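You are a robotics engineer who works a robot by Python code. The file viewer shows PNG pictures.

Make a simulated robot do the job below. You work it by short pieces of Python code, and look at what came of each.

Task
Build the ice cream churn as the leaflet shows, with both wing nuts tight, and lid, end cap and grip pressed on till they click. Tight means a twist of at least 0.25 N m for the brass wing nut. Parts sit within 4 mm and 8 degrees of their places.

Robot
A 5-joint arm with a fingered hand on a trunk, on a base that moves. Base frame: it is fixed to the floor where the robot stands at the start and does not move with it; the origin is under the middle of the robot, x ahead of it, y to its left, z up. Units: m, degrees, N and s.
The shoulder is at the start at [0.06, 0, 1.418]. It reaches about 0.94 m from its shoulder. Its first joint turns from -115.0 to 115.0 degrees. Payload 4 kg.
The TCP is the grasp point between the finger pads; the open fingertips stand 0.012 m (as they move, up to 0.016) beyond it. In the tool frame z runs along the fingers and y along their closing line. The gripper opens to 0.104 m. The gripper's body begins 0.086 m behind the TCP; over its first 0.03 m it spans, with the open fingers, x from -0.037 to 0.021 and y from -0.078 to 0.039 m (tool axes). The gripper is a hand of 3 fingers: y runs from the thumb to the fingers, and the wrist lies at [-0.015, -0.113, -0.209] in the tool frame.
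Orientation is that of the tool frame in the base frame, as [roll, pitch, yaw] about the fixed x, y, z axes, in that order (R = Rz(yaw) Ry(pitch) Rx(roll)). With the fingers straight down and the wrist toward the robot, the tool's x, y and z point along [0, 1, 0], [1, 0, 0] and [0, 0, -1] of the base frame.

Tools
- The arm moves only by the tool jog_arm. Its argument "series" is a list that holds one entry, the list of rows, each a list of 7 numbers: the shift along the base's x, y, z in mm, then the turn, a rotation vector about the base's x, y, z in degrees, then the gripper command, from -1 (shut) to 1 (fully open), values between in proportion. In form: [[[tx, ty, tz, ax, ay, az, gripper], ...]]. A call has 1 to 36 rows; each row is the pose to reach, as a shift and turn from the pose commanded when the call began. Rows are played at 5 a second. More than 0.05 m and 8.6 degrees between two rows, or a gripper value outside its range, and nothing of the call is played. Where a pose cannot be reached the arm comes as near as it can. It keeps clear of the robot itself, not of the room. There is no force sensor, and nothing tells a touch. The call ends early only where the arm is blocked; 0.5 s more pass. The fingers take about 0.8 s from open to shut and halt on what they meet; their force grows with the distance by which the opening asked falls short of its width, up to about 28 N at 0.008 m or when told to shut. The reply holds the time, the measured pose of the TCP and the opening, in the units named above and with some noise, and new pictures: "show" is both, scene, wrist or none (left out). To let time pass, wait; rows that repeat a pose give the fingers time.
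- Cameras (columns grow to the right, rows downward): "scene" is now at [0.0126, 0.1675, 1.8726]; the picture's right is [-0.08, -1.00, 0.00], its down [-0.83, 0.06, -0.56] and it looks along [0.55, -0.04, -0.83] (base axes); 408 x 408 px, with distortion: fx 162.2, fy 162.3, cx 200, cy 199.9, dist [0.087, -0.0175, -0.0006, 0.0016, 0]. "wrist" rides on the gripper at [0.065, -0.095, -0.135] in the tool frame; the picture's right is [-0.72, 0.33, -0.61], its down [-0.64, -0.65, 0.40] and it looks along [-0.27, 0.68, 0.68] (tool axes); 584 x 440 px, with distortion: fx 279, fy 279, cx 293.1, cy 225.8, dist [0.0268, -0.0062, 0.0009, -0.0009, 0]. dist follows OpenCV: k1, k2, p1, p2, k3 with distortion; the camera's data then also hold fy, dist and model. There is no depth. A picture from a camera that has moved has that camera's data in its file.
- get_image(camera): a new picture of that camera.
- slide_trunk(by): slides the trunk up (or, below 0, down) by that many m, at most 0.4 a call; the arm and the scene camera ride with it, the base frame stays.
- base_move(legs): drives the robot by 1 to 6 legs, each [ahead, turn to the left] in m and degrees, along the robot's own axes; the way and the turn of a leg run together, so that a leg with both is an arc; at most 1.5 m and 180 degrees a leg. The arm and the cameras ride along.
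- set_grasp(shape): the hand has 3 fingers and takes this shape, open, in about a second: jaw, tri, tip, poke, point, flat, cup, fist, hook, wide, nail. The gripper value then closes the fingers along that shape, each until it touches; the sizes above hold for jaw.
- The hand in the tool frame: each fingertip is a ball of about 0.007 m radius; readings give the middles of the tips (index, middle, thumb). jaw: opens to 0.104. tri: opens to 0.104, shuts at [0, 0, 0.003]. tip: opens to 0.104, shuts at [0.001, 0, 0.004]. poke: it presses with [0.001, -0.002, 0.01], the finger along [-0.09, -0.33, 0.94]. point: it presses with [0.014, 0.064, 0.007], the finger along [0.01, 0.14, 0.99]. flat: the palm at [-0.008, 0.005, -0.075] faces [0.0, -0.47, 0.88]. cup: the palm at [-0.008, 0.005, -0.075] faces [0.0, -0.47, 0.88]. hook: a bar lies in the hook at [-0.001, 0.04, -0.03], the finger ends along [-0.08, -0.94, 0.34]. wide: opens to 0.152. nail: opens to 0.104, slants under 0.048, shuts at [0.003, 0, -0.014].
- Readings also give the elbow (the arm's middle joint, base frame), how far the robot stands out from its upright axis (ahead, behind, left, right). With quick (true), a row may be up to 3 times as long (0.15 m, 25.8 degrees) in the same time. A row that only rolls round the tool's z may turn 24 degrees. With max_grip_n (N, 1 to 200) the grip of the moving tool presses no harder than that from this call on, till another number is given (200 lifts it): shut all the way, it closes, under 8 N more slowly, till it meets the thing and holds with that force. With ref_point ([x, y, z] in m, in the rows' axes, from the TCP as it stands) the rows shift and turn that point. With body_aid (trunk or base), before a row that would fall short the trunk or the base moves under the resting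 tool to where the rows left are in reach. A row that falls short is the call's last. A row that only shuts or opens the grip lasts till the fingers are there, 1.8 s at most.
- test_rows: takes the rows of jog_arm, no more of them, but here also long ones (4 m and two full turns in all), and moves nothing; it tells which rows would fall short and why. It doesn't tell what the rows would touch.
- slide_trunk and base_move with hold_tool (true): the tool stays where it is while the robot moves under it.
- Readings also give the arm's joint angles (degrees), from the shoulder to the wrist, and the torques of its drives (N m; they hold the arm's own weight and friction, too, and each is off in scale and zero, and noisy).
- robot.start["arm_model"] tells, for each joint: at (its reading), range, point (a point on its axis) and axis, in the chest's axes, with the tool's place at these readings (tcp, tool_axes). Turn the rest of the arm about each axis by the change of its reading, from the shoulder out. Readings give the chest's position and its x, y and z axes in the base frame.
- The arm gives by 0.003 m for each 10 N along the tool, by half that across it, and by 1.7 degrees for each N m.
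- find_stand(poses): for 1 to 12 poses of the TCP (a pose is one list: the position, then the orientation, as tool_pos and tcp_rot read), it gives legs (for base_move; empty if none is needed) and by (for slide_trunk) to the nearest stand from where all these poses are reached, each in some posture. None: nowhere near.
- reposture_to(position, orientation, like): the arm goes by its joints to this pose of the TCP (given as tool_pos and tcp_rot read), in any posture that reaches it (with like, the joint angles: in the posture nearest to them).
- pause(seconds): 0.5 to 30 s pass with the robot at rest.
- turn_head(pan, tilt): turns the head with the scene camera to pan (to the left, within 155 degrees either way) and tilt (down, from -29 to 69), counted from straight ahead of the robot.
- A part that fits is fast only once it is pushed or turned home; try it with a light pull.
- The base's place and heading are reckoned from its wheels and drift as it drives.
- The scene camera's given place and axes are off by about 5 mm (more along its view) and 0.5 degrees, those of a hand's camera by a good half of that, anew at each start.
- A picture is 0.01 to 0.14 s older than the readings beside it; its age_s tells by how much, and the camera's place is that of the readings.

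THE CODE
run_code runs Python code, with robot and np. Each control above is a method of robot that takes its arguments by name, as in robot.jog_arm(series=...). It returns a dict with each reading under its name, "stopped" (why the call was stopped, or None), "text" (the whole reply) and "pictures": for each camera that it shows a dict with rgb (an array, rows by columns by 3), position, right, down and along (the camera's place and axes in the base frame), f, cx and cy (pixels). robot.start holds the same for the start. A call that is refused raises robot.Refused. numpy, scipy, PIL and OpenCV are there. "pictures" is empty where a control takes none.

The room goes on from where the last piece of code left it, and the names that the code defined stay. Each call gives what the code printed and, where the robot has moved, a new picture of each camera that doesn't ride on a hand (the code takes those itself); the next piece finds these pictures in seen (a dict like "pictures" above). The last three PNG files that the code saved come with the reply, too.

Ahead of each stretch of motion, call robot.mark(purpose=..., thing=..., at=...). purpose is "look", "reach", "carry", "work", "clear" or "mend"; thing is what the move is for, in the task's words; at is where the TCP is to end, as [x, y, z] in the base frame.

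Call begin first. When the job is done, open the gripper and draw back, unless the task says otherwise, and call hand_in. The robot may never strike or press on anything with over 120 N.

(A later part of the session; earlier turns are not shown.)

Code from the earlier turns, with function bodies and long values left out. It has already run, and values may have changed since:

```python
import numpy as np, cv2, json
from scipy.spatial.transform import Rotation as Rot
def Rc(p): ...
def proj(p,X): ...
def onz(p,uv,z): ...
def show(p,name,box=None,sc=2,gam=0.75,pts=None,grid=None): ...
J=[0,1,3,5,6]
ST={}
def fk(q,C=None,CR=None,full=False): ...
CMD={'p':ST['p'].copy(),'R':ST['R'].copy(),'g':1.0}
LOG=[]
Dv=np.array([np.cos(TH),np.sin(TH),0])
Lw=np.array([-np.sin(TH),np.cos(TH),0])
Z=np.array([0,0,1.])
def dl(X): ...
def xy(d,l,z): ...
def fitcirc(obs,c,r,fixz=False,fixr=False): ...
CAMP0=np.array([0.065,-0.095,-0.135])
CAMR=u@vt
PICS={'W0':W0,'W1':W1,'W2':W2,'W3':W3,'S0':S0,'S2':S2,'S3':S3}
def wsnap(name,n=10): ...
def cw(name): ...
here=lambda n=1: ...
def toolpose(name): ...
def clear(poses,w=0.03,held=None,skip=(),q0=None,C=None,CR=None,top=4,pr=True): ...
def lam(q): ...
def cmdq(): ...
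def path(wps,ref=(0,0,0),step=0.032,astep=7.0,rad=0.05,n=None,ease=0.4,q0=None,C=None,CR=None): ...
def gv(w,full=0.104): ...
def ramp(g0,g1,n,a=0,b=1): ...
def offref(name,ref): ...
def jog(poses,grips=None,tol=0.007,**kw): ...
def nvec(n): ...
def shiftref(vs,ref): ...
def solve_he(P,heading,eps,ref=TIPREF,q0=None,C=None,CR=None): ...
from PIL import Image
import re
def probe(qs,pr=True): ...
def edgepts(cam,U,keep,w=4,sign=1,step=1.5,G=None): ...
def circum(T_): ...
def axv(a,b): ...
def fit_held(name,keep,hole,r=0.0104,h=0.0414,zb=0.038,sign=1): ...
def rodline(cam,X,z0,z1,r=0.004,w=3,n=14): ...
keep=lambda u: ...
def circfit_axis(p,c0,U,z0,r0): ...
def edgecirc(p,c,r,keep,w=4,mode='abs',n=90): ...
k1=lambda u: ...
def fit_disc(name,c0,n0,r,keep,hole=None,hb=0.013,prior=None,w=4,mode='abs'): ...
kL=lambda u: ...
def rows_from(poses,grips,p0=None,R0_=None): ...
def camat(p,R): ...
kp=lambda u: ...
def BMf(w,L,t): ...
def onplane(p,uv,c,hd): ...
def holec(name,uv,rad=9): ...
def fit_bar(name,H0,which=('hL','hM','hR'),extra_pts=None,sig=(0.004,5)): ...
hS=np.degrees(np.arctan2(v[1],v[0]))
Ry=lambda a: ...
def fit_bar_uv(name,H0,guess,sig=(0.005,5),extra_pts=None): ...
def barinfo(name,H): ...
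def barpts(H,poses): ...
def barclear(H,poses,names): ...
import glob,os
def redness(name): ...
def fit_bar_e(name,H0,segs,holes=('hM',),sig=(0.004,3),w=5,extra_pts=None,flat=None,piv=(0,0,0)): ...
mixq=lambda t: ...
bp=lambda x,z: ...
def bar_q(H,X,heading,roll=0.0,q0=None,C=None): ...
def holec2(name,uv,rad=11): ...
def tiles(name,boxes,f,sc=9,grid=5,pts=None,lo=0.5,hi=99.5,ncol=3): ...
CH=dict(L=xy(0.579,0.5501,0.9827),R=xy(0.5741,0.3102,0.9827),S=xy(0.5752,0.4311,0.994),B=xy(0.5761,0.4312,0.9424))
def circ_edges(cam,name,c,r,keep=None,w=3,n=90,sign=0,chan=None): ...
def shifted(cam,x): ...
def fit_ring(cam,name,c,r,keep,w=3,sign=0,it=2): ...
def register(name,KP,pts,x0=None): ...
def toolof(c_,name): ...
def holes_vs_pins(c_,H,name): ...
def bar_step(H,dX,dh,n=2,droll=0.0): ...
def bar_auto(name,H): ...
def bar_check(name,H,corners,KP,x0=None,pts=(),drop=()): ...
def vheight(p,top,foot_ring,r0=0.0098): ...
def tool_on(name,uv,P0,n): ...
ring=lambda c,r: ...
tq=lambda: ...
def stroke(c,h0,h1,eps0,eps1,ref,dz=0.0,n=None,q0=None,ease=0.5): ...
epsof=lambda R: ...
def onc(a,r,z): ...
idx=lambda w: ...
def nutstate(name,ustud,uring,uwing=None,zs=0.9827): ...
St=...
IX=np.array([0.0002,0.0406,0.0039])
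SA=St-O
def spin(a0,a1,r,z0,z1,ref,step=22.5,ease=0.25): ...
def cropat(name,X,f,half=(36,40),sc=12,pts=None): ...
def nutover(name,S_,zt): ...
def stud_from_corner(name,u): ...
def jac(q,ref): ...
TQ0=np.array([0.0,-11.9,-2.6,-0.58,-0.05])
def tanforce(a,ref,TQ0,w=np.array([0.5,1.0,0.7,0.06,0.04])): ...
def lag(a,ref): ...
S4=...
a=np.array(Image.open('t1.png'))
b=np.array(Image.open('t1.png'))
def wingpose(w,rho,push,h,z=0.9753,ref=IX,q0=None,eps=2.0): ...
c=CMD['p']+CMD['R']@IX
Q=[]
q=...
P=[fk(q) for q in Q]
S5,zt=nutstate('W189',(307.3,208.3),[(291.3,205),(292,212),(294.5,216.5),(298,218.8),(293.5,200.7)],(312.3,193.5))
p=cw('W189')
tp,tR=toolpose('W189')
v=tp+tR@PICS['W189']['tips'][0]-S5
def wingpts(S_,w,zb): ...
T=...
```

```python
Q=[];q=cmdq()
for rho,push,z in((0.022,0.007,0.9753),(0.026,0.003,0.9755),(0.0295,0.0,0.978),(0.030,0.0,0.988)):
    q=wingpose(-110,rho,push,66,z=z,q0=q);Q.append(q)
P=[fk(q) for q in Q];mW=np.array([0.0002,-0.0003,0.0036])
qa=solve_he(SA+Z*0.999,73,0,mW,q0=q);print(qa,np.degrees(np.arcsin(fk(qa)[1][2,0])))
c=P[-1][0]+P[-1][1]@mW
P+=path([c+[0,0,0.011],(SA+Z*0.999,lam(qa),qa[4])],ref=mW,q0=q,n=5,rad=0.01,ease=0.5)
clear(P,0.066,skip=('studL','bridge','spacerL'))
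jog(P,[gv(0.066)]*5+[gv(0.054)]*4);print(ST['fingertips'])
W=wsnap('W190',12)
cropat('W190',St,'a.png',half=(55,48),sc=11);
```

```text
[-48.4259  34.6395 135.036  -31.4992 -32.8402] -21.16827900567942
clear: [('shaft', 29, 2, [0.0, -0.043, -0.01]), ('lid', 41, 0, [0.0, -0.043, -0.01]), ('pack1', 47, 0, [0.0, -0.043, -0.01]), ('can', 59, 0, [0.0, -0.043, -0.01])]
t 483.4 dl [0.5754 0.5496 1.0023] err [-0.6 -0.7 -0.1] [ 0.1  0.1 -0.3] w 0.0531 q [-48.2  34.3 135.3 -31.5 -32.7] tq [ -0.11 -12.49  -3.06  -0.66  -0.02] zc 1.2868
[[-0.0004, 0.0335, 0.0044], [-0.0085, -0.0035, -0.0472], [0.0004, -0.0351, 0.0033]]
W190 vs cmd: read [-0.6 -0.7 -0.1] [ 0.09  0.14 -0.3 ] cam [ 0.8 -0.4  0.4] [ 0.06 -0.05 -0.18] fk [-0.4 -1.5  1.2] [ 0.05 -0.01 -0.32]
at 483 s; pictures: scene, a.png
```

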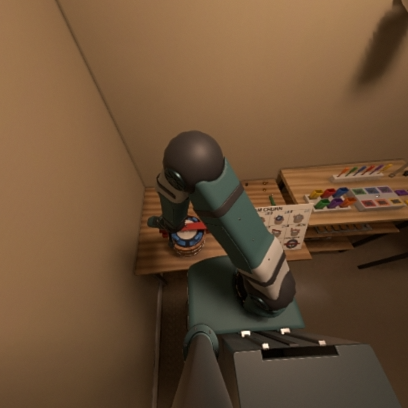

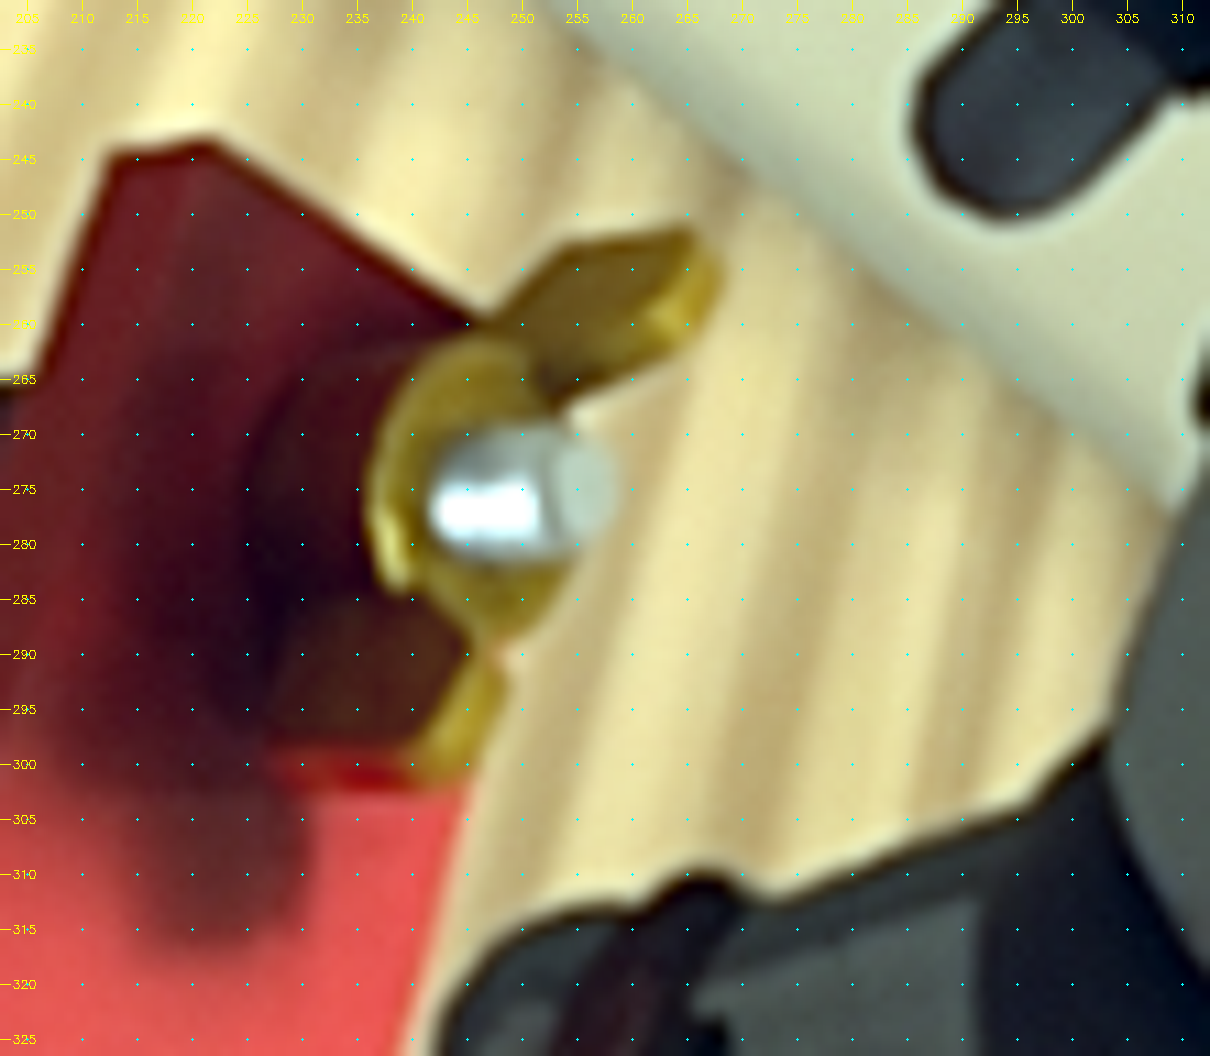

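```python
p=cw('W190');print(dl(stud_from_corner('W190',(222,242.8))))
S6,zt=nutstate('W190',(255.6,274.7),[(235.6,276),(237,268.5),(241,263),(246,261.2),(254,283.5),(250,288.3),(237.5,283.5)],(265,256.5))
A=onz(p,(265,256.7),0.981);B=onz(p,(244.5,296.5),0.981);v=dl(A)-dl(B);print('wings',np.degrees(np.arctan2(v[1],v[0])),np.hypot(*v[:2]),dl((A+B)/2))
A=onz(p,(253.3,252.5),0.968);B=onz(p,(226,298),0.968);v=dl(A)-dl(B);print('lower corners',np.degrees(np.arctan2(v[1],v[0])),np.hypot(*v[:2]),dl((A+B)/2))
wN=np.degrees(np.arctan2(v[1],v[0]))
cropat('W190',S6,'a.png',half=(40,40),sc=12,pts=proj(p,wingpts(S6,69,0.9627)));
show(PICS['W190'],'w.png',sc=2,gam=0.7,pts=proj(p,np.array(list(CH.values()))))
```

```text
[0.5739 0.5517 0.9827]
stud [0.5742 0.5517 0.9827] protrudes 8.6 mm r 9.7 res 0.63 | index r 33.2 at 65 z 0.9989 | wing 69 (r 17.9)
wings 73.2996953983099 0.034196307106997066 [0.5759 0.552  0.981 ]
lower corners 71.60386317000469 0.041666700334192355 [0.5747 0.5537 0.968 ]
at 483 s; pictures: a.png, w.png
```

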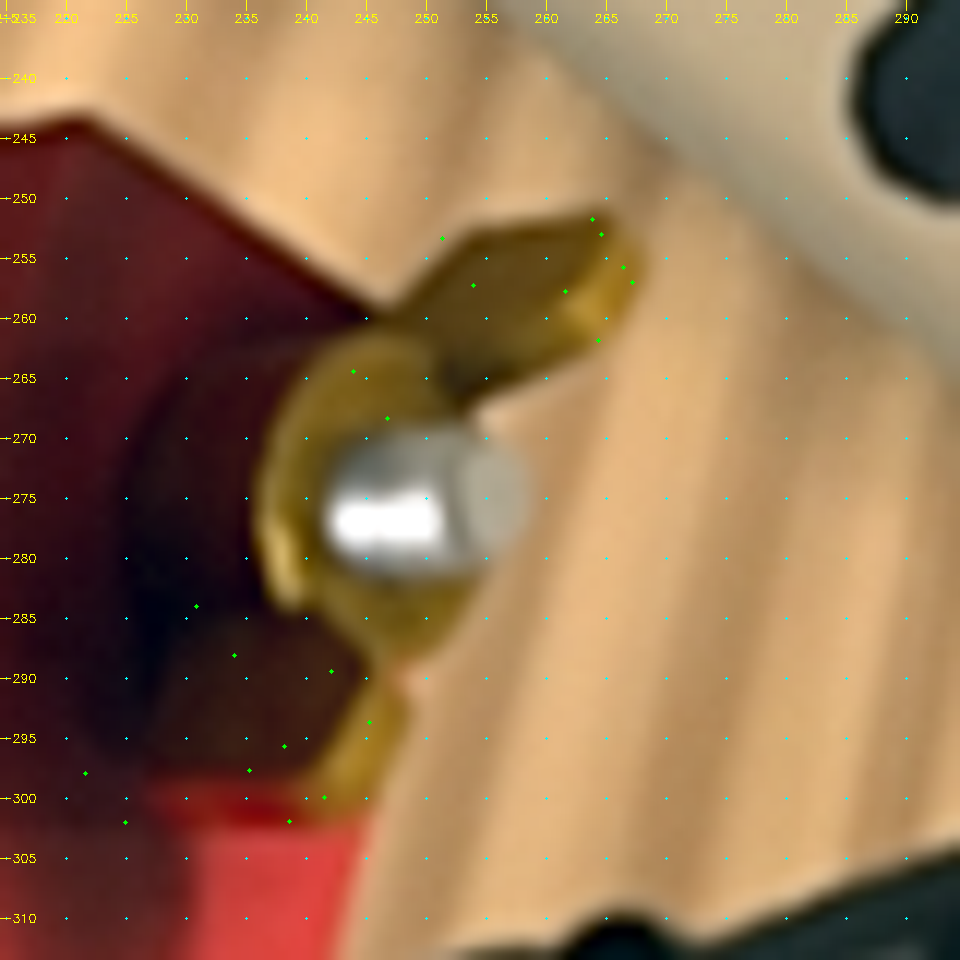

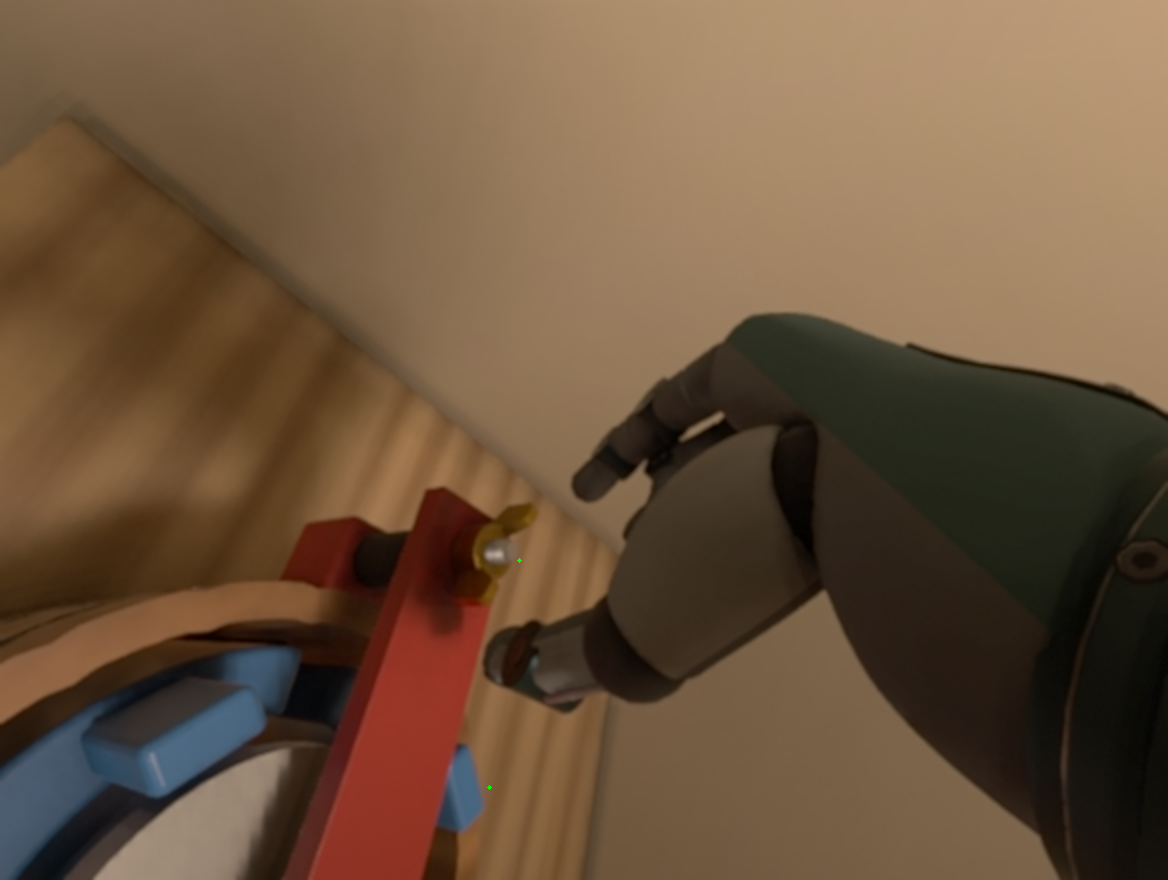

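```python
O=offref('W190',mW)*[1,1,0];SA=S6-O;SA[2]=0
qg=solve_he(SA+Z*0.9757,74,-0.5,mW,q0=cmdq())
P=path([(SA+Z*0.992,lam(qg),qg[4]),(SA+Z*0.9757,lam(qg),qg[4])],ref=mW,n=4,rad=0.005,ease=0.7)
jog(P,gv(0.054));print(ST['fingertips'])
W=wsnap('W191',12)
cropat('W191',S6,'a.png',half=(50,48),sc=11,pts=proj(cw('W191'),S6));
```

```text
t 484.6 dl [0.5728 0.5516 0.9792] err [ 0.3 -1.   0.1] [ 0.2 -0.1 -0.4] w 0.0531 q [-48.8  38.9 134.7 -36.4 -33.1] tq [  0.47 -12.98  -2.77  -0.6   -0.05] zc 1.2868
[[-0.0004, 0.0335, 0.0044], [-0.0085, -0.0035, -0.0472], [0.0004, -0.0351, 0.0033]]
W191 vs cmd: read [ 0.3 -1.   0.1] [ 0.25 -0.06 -0.4 ] cam [ 0.9  0.6 -0.1] [ 0.27 -0.   -0.21] fk [-0.5 -1.   1.7] [ 0.3   0.05 -0.41]
at 485 s; pictures: scene, a.png
```

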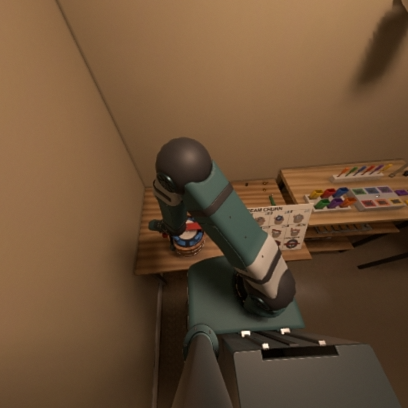

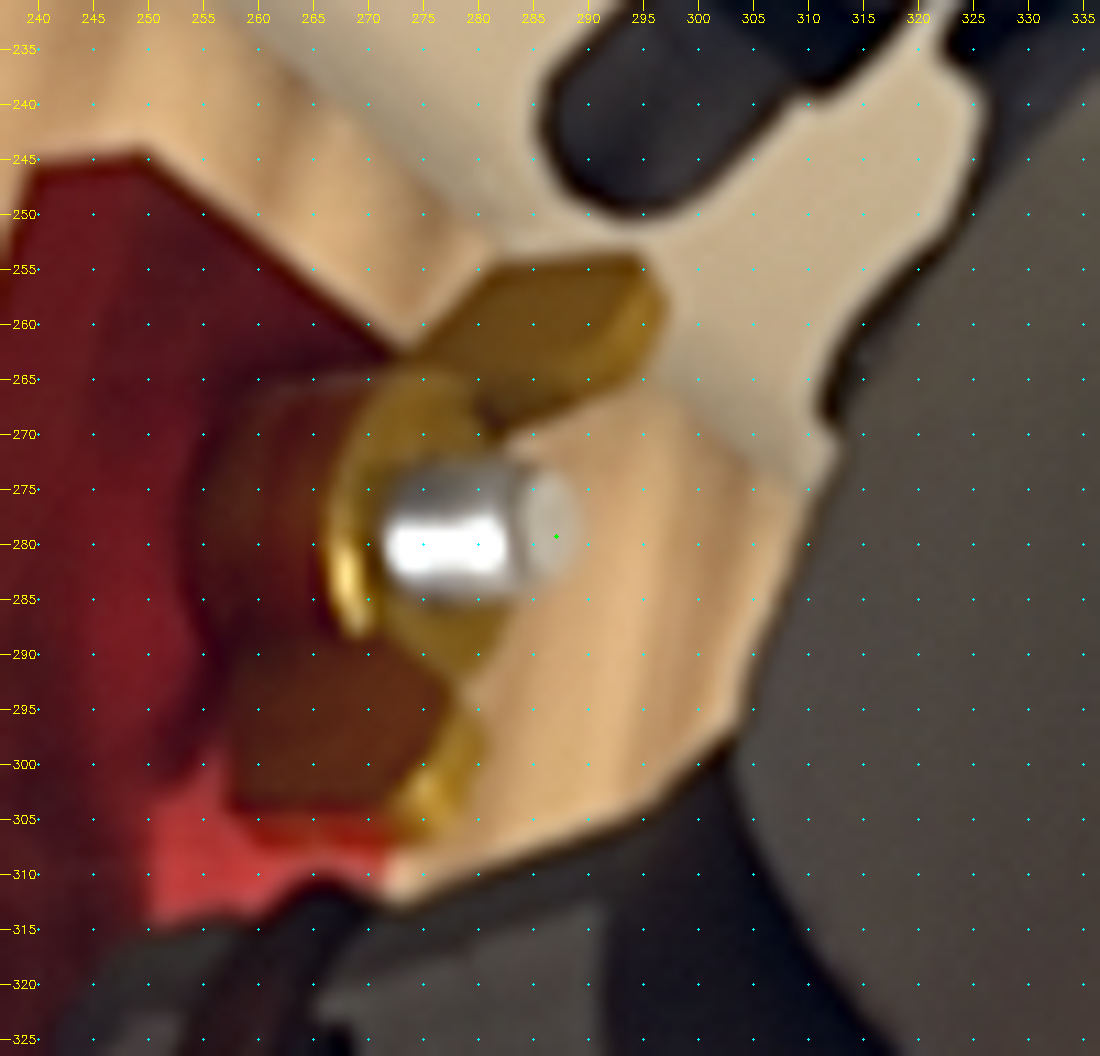

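```python
def camfix(name,n=6):
    "average the camera's reported place over fresh readings (robot at rest)"
    W=PICS[name];Ps=[robot.get_image(camera='wrist')['pictures']['wrist']['position'] for i in range(n)];return np.array(Ps)-W['position']
print((camfix('W191')*1e3).round(2))
p=cw('W191');tp,tR=toolpose('W191')
for dz in(0,0.0007):
    S7=onz(p,(286.4,278.3),0.9827-dz)
    for i in(0,2): v=tp+tR@PICS['W191']['tips'][i]-S7;print(dz,'along %.1f ccw %.1f height %.1f'%(v@nvec(72)*1e3*(1-i),v@nvec(162)*1e3*(1-i),v[2]*1e3+20))
A=onz(p,(282,254.3),0.9697);B=onz(p,(256.5,304),0.9697);v=dl(A)-dl(B);print('lower corners',np.degrees(np.arctan2(v[1],v[0])),np.hypot(*v[:2]),dl((A+B)/2)-dl(onz(p,(286.4,278.3),0.9827)))
```

```text
[[-0. -0. -0.]
 [-0. -0. -0.]
 [-0. -0. -0.]
 [-0. -0. -0.]
 [-0. -0. -0.]
 [-0. -0. -0.]]
0 along 34.7 ccw -0.3 height 12.8
0 along 33.9 ccw 1.3 height 12.6
0.0007 along 34.0 ccw 0.5 height 13.5
0.0007 along 34.6 ccw 0.5 height 13.3
lower corners 71.0008181327681 0.042923636645674446 [ 0.      0.0016 -0.013 ]
at 485 s; pictures: none, as the robot has not moved
```

```python
robot.mark(purpose='work',thing='brass wing nut',at=[float(v) for v in CMD['p']])
jog(here(1),-1.0,max_grip_n=22);print(ST['fingertips']);TQ1=tq().copy()
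def wrench(ref,TQ0,w=np.array([0.6,1.2,0.7,0.06,0.025])):
    "net force and clockwise twist that the hand puts on the thing"
    q=ST['q'];Jm=jac(q,ref);R=fk(q)[1];Jz=[]
    for i in range(5): d=np.zeros(5);d[i]=0.01;Jz.append(Rot.from_matrix(fk(q+d)[1]@R.T).as_rotvec()[2]/np.radians(0.01))
    A=np.c_[Jm,-np.array(Jz)]/w[:,None];A=np.vstack([A,np.c_[np.eye(3)/3.0,np.zeros(3)]]);x=np.linalg.lstsq(A,np.r_[(tq()-TQ0)/w,0,0,0],rcond=None)[0]
    print('   F',dl(x[:3]).round(1),'twist %.3f'%x[3],'(roll only %.3f)'%(-(tq()[4]-TQ0[4])/Jz[4]));return x
TQ0=np.array([0.2,-12.7,-2.9,-0.62,-0.035])
wrench(mW,TQ0)
hN=74;cN=CMD['p']+CMD['R']@mW
jog(stroke(cN,hN,hN-10,-0.5,-0.5,mW,n=4),-1.0,tol=0.012);hN-=10;print(ST['fingertips']);wrench(mW,TQ0)
W=wsnap('W192',12)
cropat('W192',S6,'a.png',half=(50,48),sc=11,pts=proj(cw('W192'),S6));
```

```text
t 485.7 dl [0.573  0.5518 0.9789] err [ 0.5 -0.8 -0.2] [ 0.2 -0.1 -0.4] w 0.0361 q [-48.8  39.  134.7 -36.4 -33.1] tq [  0.23 -12.73  -2.72  -0.72  -0.04] zc 1.2867
[[-0.0005, 0.025, 0.0035], [-0.0088, -0.0034, -0.0503], [0.0005, -0.026, 0.003]]
   F [0.1 0.  0.6] twist 0.001 (roll only -0.007)
t 486.9 dl [0.5721 0.5531 0.9787] err [-0.5  0.8 -0.5] [ 0.2 -0.1  0.1] w 0.0339 q [-48.   38.3 133.1 -31.2 -21.7] tq [  0.11 -12.65  -3.04  -0.63   0.01] zc 1.2868
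[[0.0004, 0.0246, 0.0037], [-0.0093, -0.0034, -0.0582], [-0.0034, -0.0263, 0.0031]]
   F [-0.1  0.3 -0.2] twist 0.045 (roll only 0.059)
W192 vs cmd: read [-0.5  0.8 -0.5] [ 0.24 -0.14  0.09] cam [0.3 0.5 0.6] [ 0.2 -0.3  0.2] fk [-1.9 -0.   0.3] [ 0.14 -0.17  0.1 ]
at 487 s; pictures: scene, a.png
```

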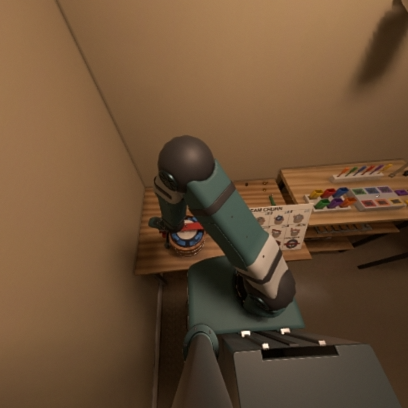

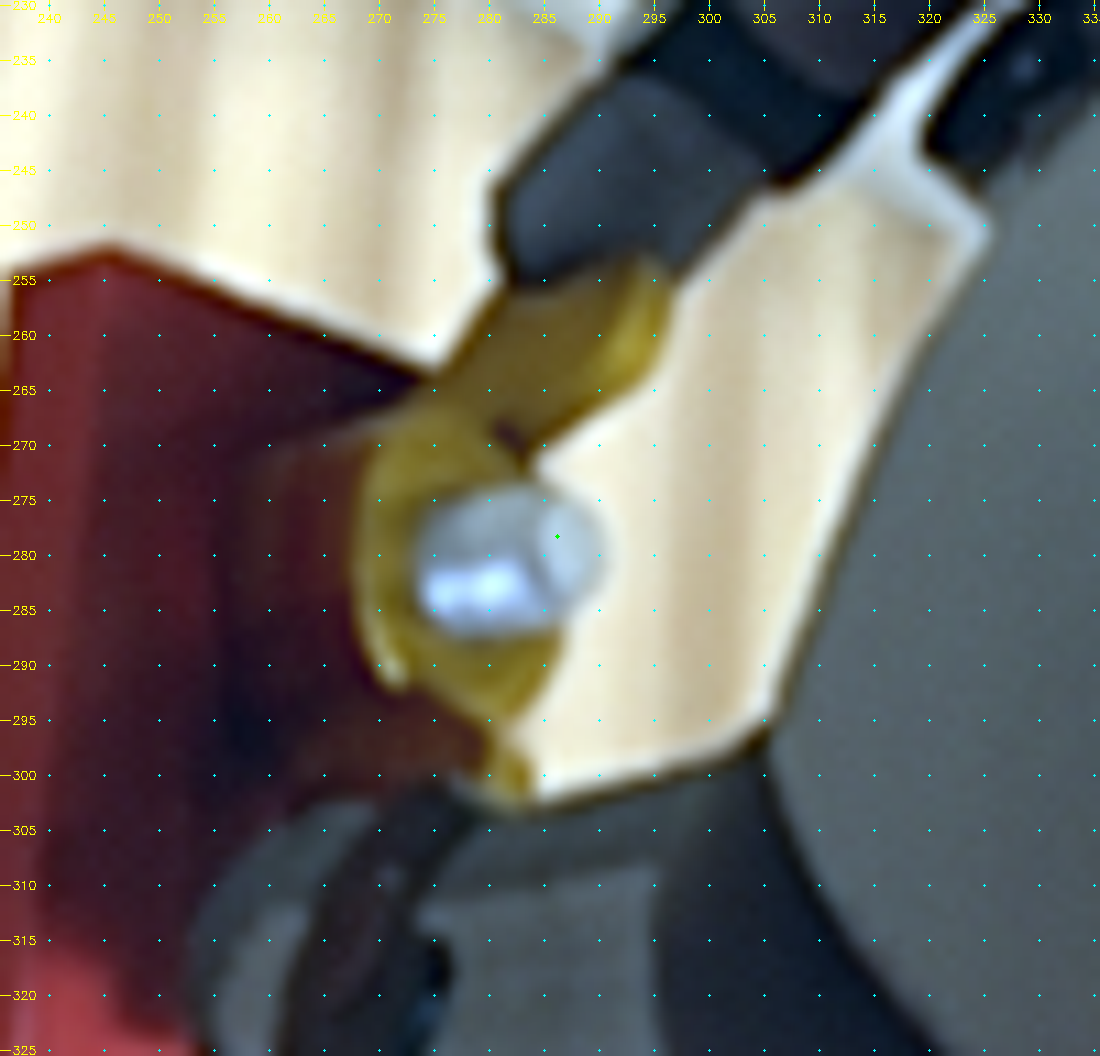

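```python
p=cw('W192');S8=onz(p,(287.5,279.5),0.9827);print(dl(S8),dl(stud_from_corner('W192',(245.7,251.6))))
for n,us,ul,ut in(('W190',(255.6,274.7),(253.3,252.5),(265,256.7)),('W191',(286.4,278.3),(282,254.3),(294.3,259)),('W192',(287.5,279.5),(281.3,256.3),(294,258.3))):
    p=cw(n);S_=onz(p,us,0.9827);o=[]
    for u,z in((ul,0.9697),(ut,0.981)): v=dl(onz(p,u,z))-dl(S_);o+=[np.degrees(np.arctan2(v[1],v[0])).round(1),(np.hypot(*v[:2])*1e3).round(1)]
    print(n,o)
p=cw('W192');tp,tR=toolpose('W192')
for i in(0,2): v=tp+tR@PICS['W192']['tips'][i]-S8;print('along %.1f ccw %.1f height %.1f'%(v@nvec(71)*1e3*(1-i),v@nvec(161)*1e3*(1-i),v[2]*1e3+20))
rows=[]
for t in LOG[-75:]:
    q=np.array(eval(re.search(r'joint angles: (\[.*?\])',t).group(1)))[J];T=np.array(eval(re.search(r'joint torques: (\[.*?\])',t).group(1)))[J];rows.append((q[4],T[4]))
print(np.array(rows)[-62:].round(2).tolist())
```

```text
[0.5754 0.5512 0.9827] [0.5747 0.5514 0.9827]
W190 [np.float64(75.4), np.float64(21.4), np.float64(68.3), np.float64(18.0)]
W191 [np.float64(72.3), np.float64(23.0), np.float64(67.8), np.float64(18.5)]
W192 [np.float64(70.4), np.float64(21.5), np.float64(65.0), np.float64(18.4)]
along 25.3 ccw -0.5 height 13.8
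along 25.7 ccw -2.0 height 14.5
[[171.6, -0.06], [1.7, -0.08], [1.4, -0.07], [1.4, -0.05], [1.5, -0.06], [1.5, -0.04], [39.1, -0.07], [33.0, -0.04], [33.0, -0.07], [32.9, -0.2], [32.7, -0.28], [32.7, -0.14], [32.5, -0.05], [32.8, -0.07], [32.9, -0.08], [33.0, -0.11], [33.0, -0.21], [32.8, -0.03], [29.2, -0.07], [22.4, -0.04], [22.4, -0.06], [22.4, -0.12], [22.5, -0.15], [9.2, -0.16], [17.9, -0.03], [17.9, -0.05], [19.8, -0.02], [32.7, 0.0], [38.0, -0.04], [35.8, 0.01], [36.4, 0.0], [36.8, -0.01], [36.8, -0.18], [38.0, -0.07], [-8.9, -0.04], [-8.8, -0.06], [-8.7, -0.05], [-8.4, -0.03], [-8.3, -0.05], [-8.3, -0.05], [-8.3, -0.05], [-8.3, -0.05], [-8.3, -0.05], [44.9, -0.06], [-3.8, -0.09], [-3.8, -0.07], [-3.8, -0.05], [-3.9, -0.06], [-3.7, -0.04], [-4.0, -0.05], [-3.9, -0.04], [-4.0, -0.1], [-3.8, -0.11], [-4.1, -0.11], [-4.0, -0.13], [-3.9, -0.08], [-3.8, -0.1], [-27.4, 0.02], [-32.7, -0.02], [-33.1, -0.05], [-33.1, -0.04], [-21.7, 0.01]]
at 487 s; pictures: none, as the robot has not moved
```

```python
SL=xy(0.5746,0.5515,0.9627);wN=70.5
def squeeze_geo(S_,w,rho,h,zt,edge,toff=0.008):
    "thumb on the wing at heading w, index on the bridge's far side; returns the midpoint, tilt and lever"
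    Tm=S_+rho*nvec(w)+toff*nvec(w+90)+Z*zt;t=(edge-(Tm-S_)@nvec(hS-90))/(nvec(h)@nvec(hS-90));return Tm,Tm+t*nvec(h),t
Tm,Ix,t_=squeeze_geo(SL,wN,0.0175,-15,0.0117,0.0235);eps=31;Ix[2]=Tm[2]-t_*np.tan(np.radians(eps));M=(Tm+Ix)/2
print(dl(Tm)-dl(SL),dl(Ix)-dl(SL),np.linalg.norm(Tm-Ix))
qs=solve_he(M,-15,eps,mW,q0=[-45,45,125,0,70]);print(qs,solve_he.e,lam(qs),np.degrees(np.arcsin(fk(qs)[1][2,0])))
qa=solve_he(M+[0,0,0.04],-15,eps,mW,q0=qs);print(qa,probe([qa,qs]));clear([fk(qs)],0.034,q0=qs,skip=('studL','bridge'))
```

```text
[-0.0017  0.0192  0.0117] [ 0.0237  0.0124 -0.0041] 0.030656666843443516
[-43.1725  41.9315 115.988    9.8701  64.3089] 1.1153271992751784e-13 12.210304804203219 10.985332570674267
[-43.1727  35.9543 117.2926  14.5427  64.3091] OK
clear: [('spacerL', 21, 0, [0.001, 0.03, -0.01]), ('lugs', 51, 0, [0.001, 0.03, -0.01]), ('bucket', 52, 0, [0.001, 0.03, -0.01]), ('lid', 53, 0, [-0.011, 0.016, -0.036])]
at 487 s; pictures: scene
```

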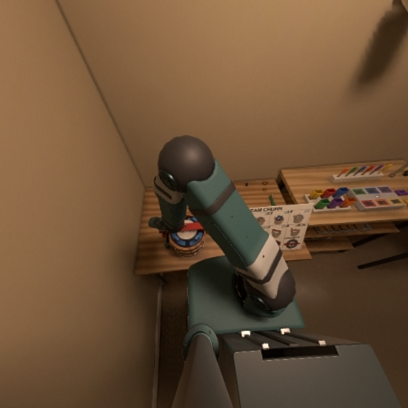

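```python
O=np.array([0.0006,-0.0003,0.0]);c=CMD['p']+CMD['R']@mW;q0=cmdq()
P=here(2)+path([c+[0,0,0.030],(M-O+[0,0,0.040],lam(qs),qs[4]-12),(M-O+[0,0,0.024],lam(qs),qs[4])],ref=mW,rad=0.014,ease=0.4,astep=7.5,step=0.02)
G=[gv(0.054)]*7+ramp(gv(0.054),gv(0.034),len(P)-7,0.1,0.8);print(len(P));clear(P[5:],0.04,skip=('bridge',))
for (p_,R_),g_ in zip(P,G): w_=(g_+1)*0.052;print([round(dl(p_+R_@[0,s*(w_/2+0.007),0.0036]-SL)[2]*1e3) for s in(1,-1)],end='')
robot.mark(purpose='reach',thing='brass wing nut',at=[float(v) for v in fk(qs)[0]])
jog(P,G,max_grip_n=200);print(ST['fingertips'])
W=wsnap('W193',12)
cropat('W193',SL,'a.png',half=(65,60),sc=9,pts=proj(cw('W193'),SL+[0,0,0.02]));
```

```text
17
clear: [('spacerL', 23, 11, [0.001, 0.032, -0.01]), ('studL', 30, 11, [0.001, 0.032, -0.01]), ('pack3', 69, 11, [0.001, 0.032, -0.01]), ('lid', 70, 11, [0.003, 0.043, -0.035])]
[13, 13][13, 13][25, 25][40, 39][43, 44][42, 45][40, 46][39, 48][37, 49][36, 51][34, 53][33, 54][32, 55][32, 55][28, 52][22, 46][15, 40]t 491.4 dl [0.5875 0.565  0.9939] err [ 0.6 -1.1  0.6] [ 0.1 -0.1 -0.2] w 0.0318 q [-43.1  38.  117.5  12.2  64.4] tq [  0.38 -14.71  -4.31  -0.38  -0.12] zc 1.2868
[[-0.0005, 0.0239, 0.0042], [-0.009, -0.0046, -0.0464], [-0.0004, -0.0247, 0.0035]]
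W193 vs cmd: read [ 0.6 -1.1  0.6] [ 0.07 -0.1  -0.18] cam [-1.3 -1.5  0.4] [ 0.03 -0.17 -0.08] fk [-1.6 -1.9  0.4] [ 0.06 -0.07 -0.22]
at 491 s; pictures: scene, a.png
```

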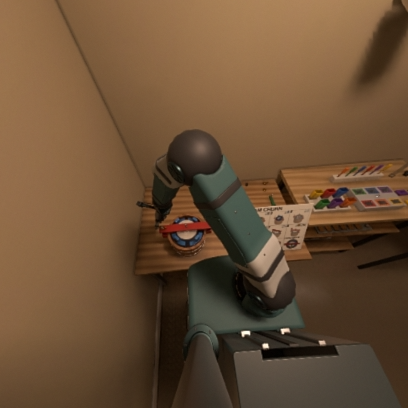

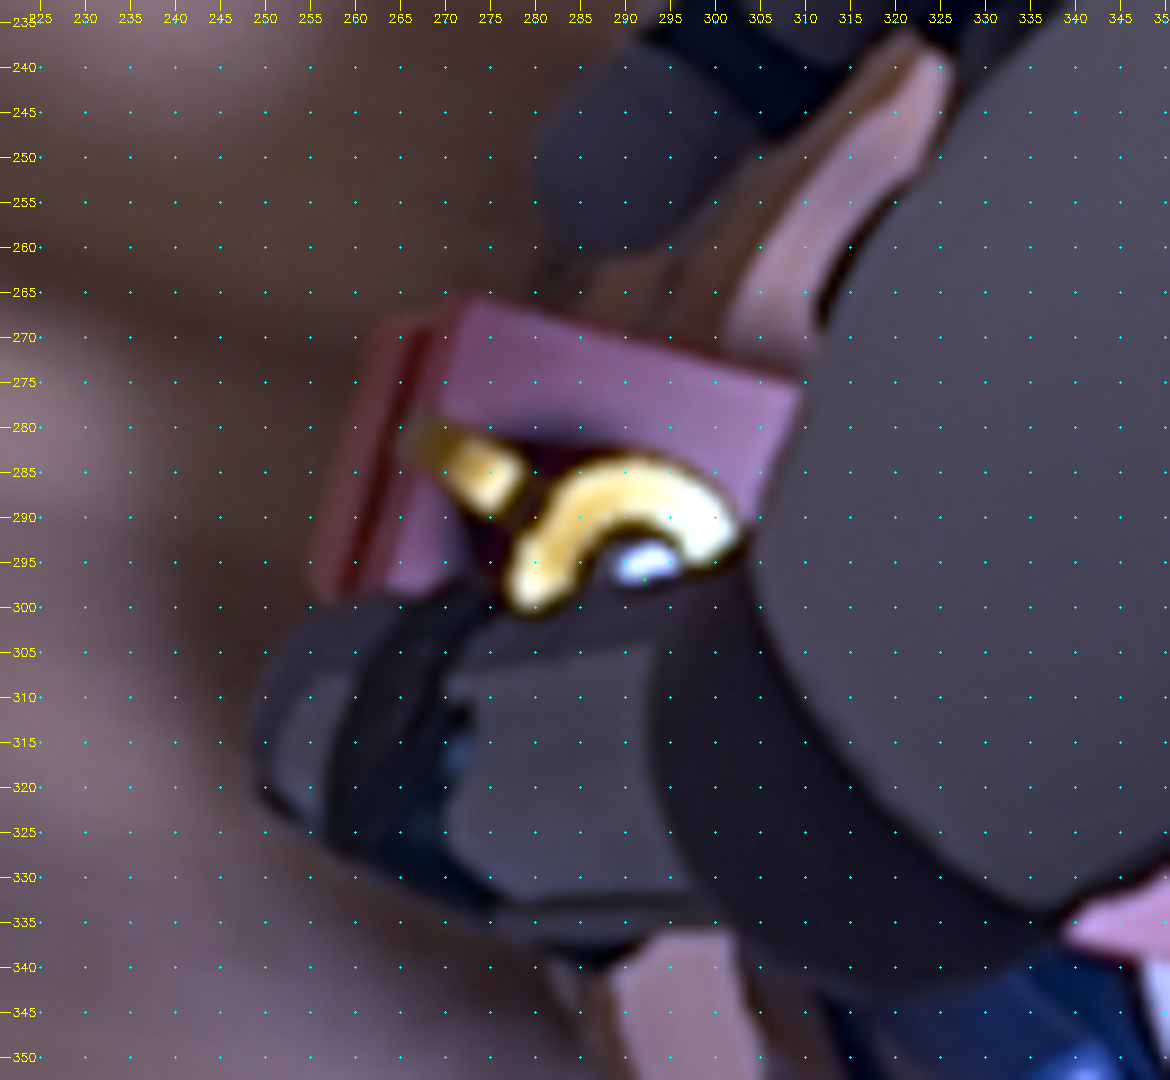

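```python
p=cw('W193');tp,tR=toolpose('W193')
c_,r_,e_=fitcirc([(p,np.array([(277.2,297),(279.5,289),(284,284.6),(290,283),(296,284.6),(301,288.5),(302.7,292)]))],SL+[0,0,0.0113],0.0093,fixz=True);print(dl(c_),r_,e_)
SL2=np.r_[c_[:2],0.9627];K=onz(p,(272.7,265.5),0.9627);K2=onz(p,(309.5,274.6),0.9627);print('corner',((dl(K)-dl(SL2))*1e3).round(1),((dl(K2)-dl(SL2))*1e3).round(1))
v=dl(onz(p,(274,285.3),0.9812))-dl(SL2);print('wing',np.degrees(np.arctan2(v[1],v[0])),np.hypot(*v[:2]))
for i in(0,2): print(((dl(tp+tR@PICS['W193']['tips'][i])-dl(SL2))*1e3).round(1))
O=offref('W193',mW);print(O)
```

```text
[0.5739 0.5507 0.974 ] 0.009436400841694276 0.07240171886590377
corner [17.8 16.5  0. ] [ 18.7 -12.7   0. ]
wing 71.56096364234003 0.015429561275723612
[29.7  9.2 15.1]
[-10.3  19.8  40.7]
[-0.0013 -0.0015  0.0004]
at 491 s; pictures: none, as the robot has not moved
```

```python
dx=0.0005*Dv+0.0017*Lw
jog(shiftref([dx*0.6+[0,0,-0.005],dx+[0,0,-0.013],dx+[0,0,-0.020],dx+[0,0,-0.0238]],mW),gv(0.034));print(ST['fingertips']);TQ0=tq().copy()
W=wsnap('W194',12)
cropat('W194',SL,'a.png',half=(55,55),sc=10,pts=proj(cw('W194'),SL2+[0,0,0.02]));
```

```text
t 492.5 dl [0.5877 0.5665 0.9687] err [ 0.2 -1.2 -0.8] [ 0.   0.  -0.2] w 0.0318 q [-43.3  41.9 116.    9.9  64.4] tq [  0.23 -15.04  -4.33  -0.37  -0.07] zc 1.2868
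[[-0.0005, 0.0239, 0.0042], [-0.009, -0.0046, -0.0464], [-0.0004, -0.0247, 0.0035]]
W194 vs cmd: read [ 0.2 -1.2 -0.8] [ 0.05  0.04 -0.17] cam [ 0.  -0.8 -0.5] [-0.03 -0.09 -0.07] fk [-0.8 -0.7 -0. ] [ 0.01  0.02 -0.13]
at 493 s; pictures: scene, a.png
```

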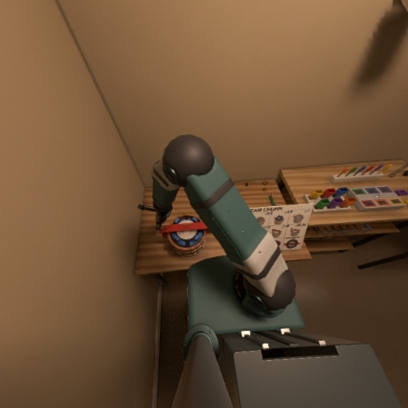

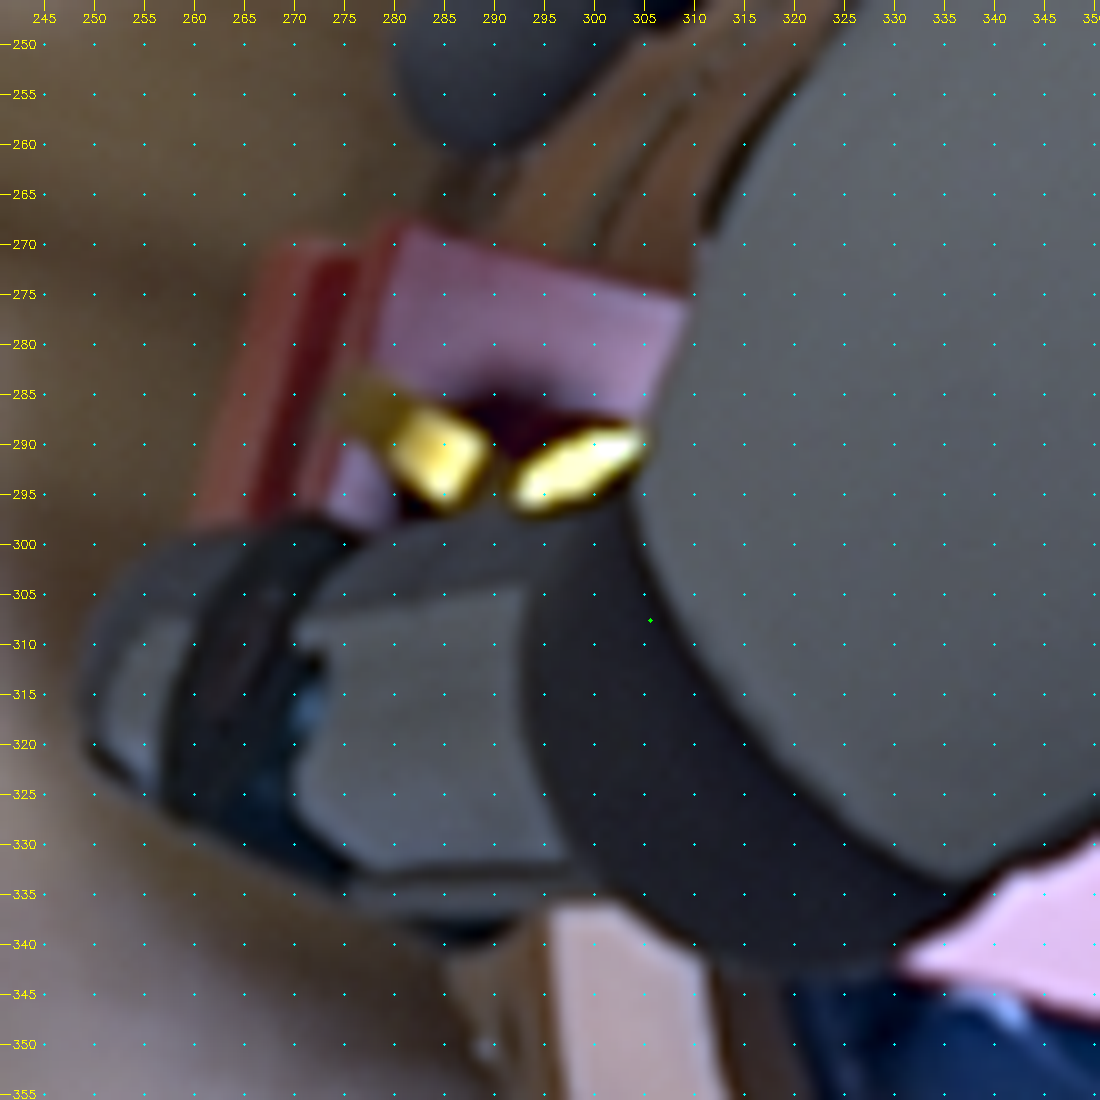

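```python
def tiprel(name,K_uv,K_ref):
    p=cw(name);tp,tR=toolpose(name);S_=onz(p,K_uv,0.9627)-K_ref;o=[]
    for i in(0,2): o.append(((dl(tp+tR@PICS[name]['tips'][i])-dl(S_))*1e3).round(1).tolist())
    print('stud',dl(S_).round(4),'index',o[0],'thumb',o[1]);return S_
KR=K-SL2
tiprel('W194',(280.3,267.3),KR)
robot.mark(purpose='work',thing='brass wing nut',at=[float(v) for v in CMD['p']])
jog(here(1),-1.0,max_grip_n=14);print(ST['fingertips']);wrench(mW,TQ0)
W=wsnap('W195',12)
cropat('W195',SL,'a.png',half=(55,55),sc=10);
```

```text
stud [0.5751 0.5518 0.9627] index [30.1, 10.9, -9.5] thumb [-9.9, 21.4, 16.0]
t 497.7 dl [0.5877 0.5664 0.9676] err [ 0.2 -1.3 -1.9] [ 0.1 -0.2 -0. ] w 0.0154 q [-43.1  41.9 116.2   9.4  64.2] tq [  3.11 -14.66  -3.63  -0.07  -0.1 ] zc 1.2858
[[0.0008, 0.0112, 0.0043], [-0.0094, -0.0021, -0.0589], [-0.0002, -0.0162, 0.0033]]
   F [ 2.6 -4.7 -0.1] twist 0.036 (roll only -0.031)
W195 vs cmd: read [ 0.2 -1.3 -1.9] [ 0.1  -0.24 -0.01] cam [ 1.2 -2.  -2. ] [ 0.   -0.44  0.  ] fk [ 1.3 -0.7 -1.5] [ 0.08 -0.27 -0.14]
at 498 s; pictures: scene, a.png
```

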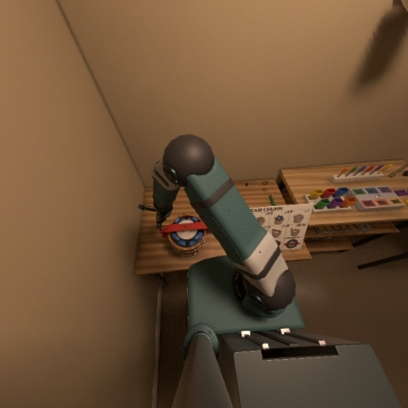

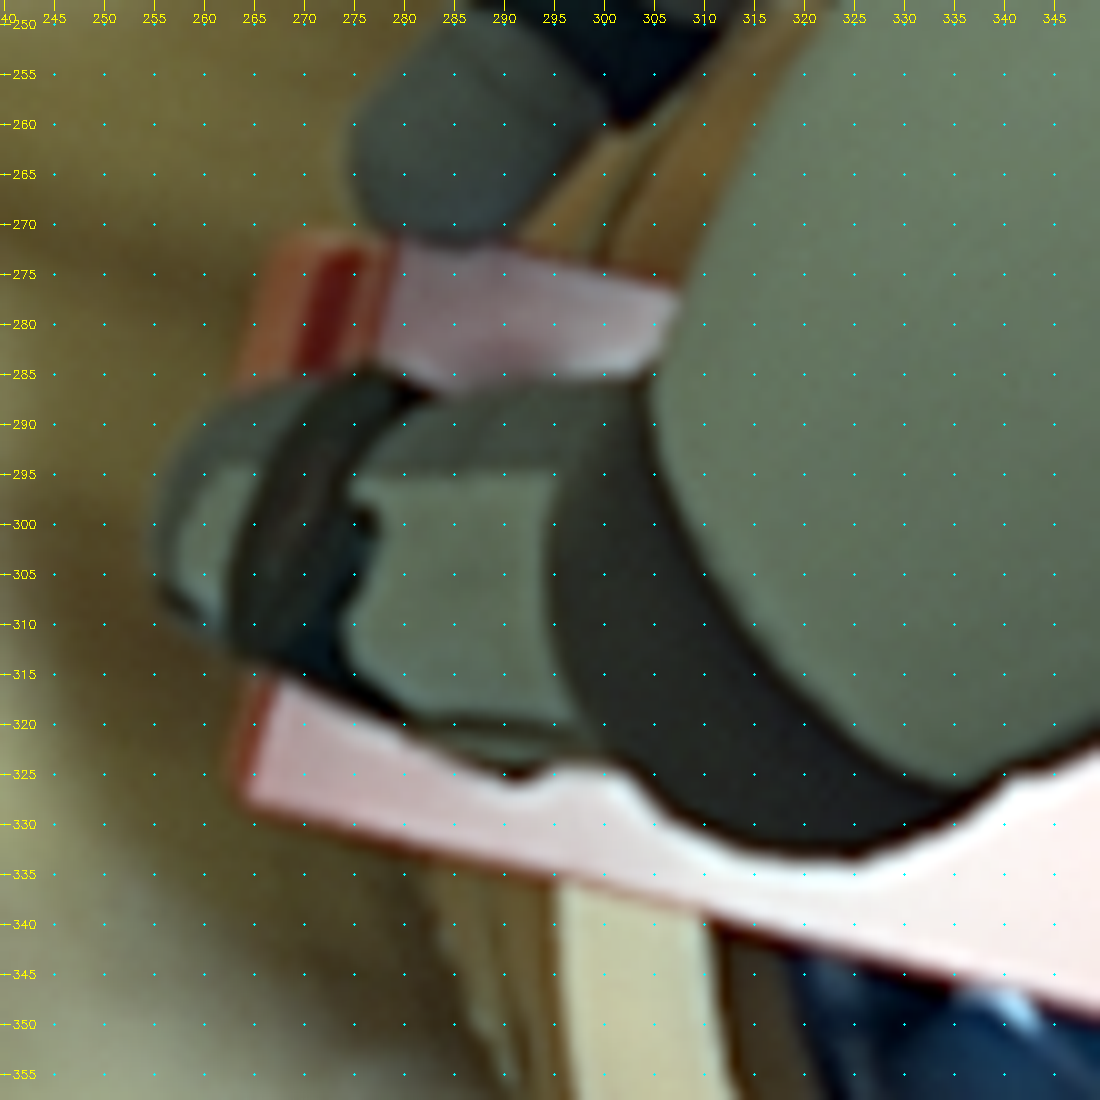

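```python
KN=-0.0195*Dv+0.0170*Lw
p=cw('W195');print(dl(onz(p,(264.3,328),0.9627)),dl(onz(p,(345,347.3),0.9627)),dl(onz(p,(307,276.3),0.9627)),dl(onz(p,(292,272.3),0.9627)))
tiprel('W195',(264.3,328),KN)
p=cw('W194');print(dl(onz(p,(309.5,274.8),0.9627)),dl(onz(p,(296,335.3),0.9627)),dl(onz(p,(350,347.3),0.9627)))
print(LOG[-1])
```

```text
[0.5555 0.567  0.9627] [0.5559 0.5113 0.9627] [0.5935 0.5486 0.9627] [0.5933 0.5592 0.9627]
stud [0.575  0.55   0.9627] index [21.7, 15.8, -4.4] thumb [-1.1, 20.5, 10.2]
[0.5934 0.5476 0.9627] [0.5539 0.5462 0.9627] [0.5547 0.5078 0.9627]
clock: 497.7
tool_pos: [0.7108, 0.4012, 0.9676]
tcp_rot: [-148.5, -11.2, 54.0]
width: 0.0154
shape: tip
fingertips: [[0.0008, 0.0112, 0.0043], [-0.0094, -0.0021, -0.0589], [-0.0002, -0.0162, 0.0033]]
joint angles: [-43.1, 41.9, 0.0, 116.2, 0.0, 9.4, 64.2]
joint torques: [3.11, -14.66, 0.7, -3.63, 0.01, -0.07, -0.1]
elbow: [0.5386, 0.2688, 1.516]
joints allow a turn about the tool's z of: [0.0, 0.0]
trunk travel left (down, up): [-0.801, 0.189]
robot x, y, heading: [0.2497, 0.1667, -15.3]
stands out: [0.453, 0.286, 0.401, 0.326]
chest position: [0.2544, 0.1668, 1.2858]
chest axes: [[0.9633, -0.2685, 0.0002], [0.2685, 0.9633, -0.0007], [0.0, 0.0008, 1.0]]
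head pan, tilt: [-4.3, 56.2]
at 498 s; pictures: none, as the robot has not moved
```

```python
dx=-0.0012*Dv-0.0028*Lw+[0,0,0.0008]
jog(here(2)+shiftref([dx],mW),gv(0.034),max_grip_n=200);print(ST['fingertips']);TQ0=tq().copy()
W=wsnap('W196',12)
cropat('W196',SL,'a.png',half=(45,45),sc=12);
```

```text
t 502.0 dl [0.5874 0.5632 0.968 ] err [ 1.  -1.9 -2.3] [-0.  -0.1 -0. ] w 0.0341 q [-43.   41.5 116.6   9.6  64.2] tq [  0.43 -14.86  -4.25  -0.36  -0.1 ] zc 1.2846
[[0.0005, 0.0239, 0.0044], [-0.0089, -0.004, -0.047], [-0.0001, -0.0246, 0.0028]]
W196 vs cmd: read [ 1.  -1.9 -2.3] [-0.02 -0.1  -0.04] cam [ 0.9 -0.5 -0.6] [-0.03 -0.19  0.08] fk [ 0.4 -1.3 -1.7] [ 0.07 -0.07 -0.07]
at 502 s; pictures: scene, a.png
```

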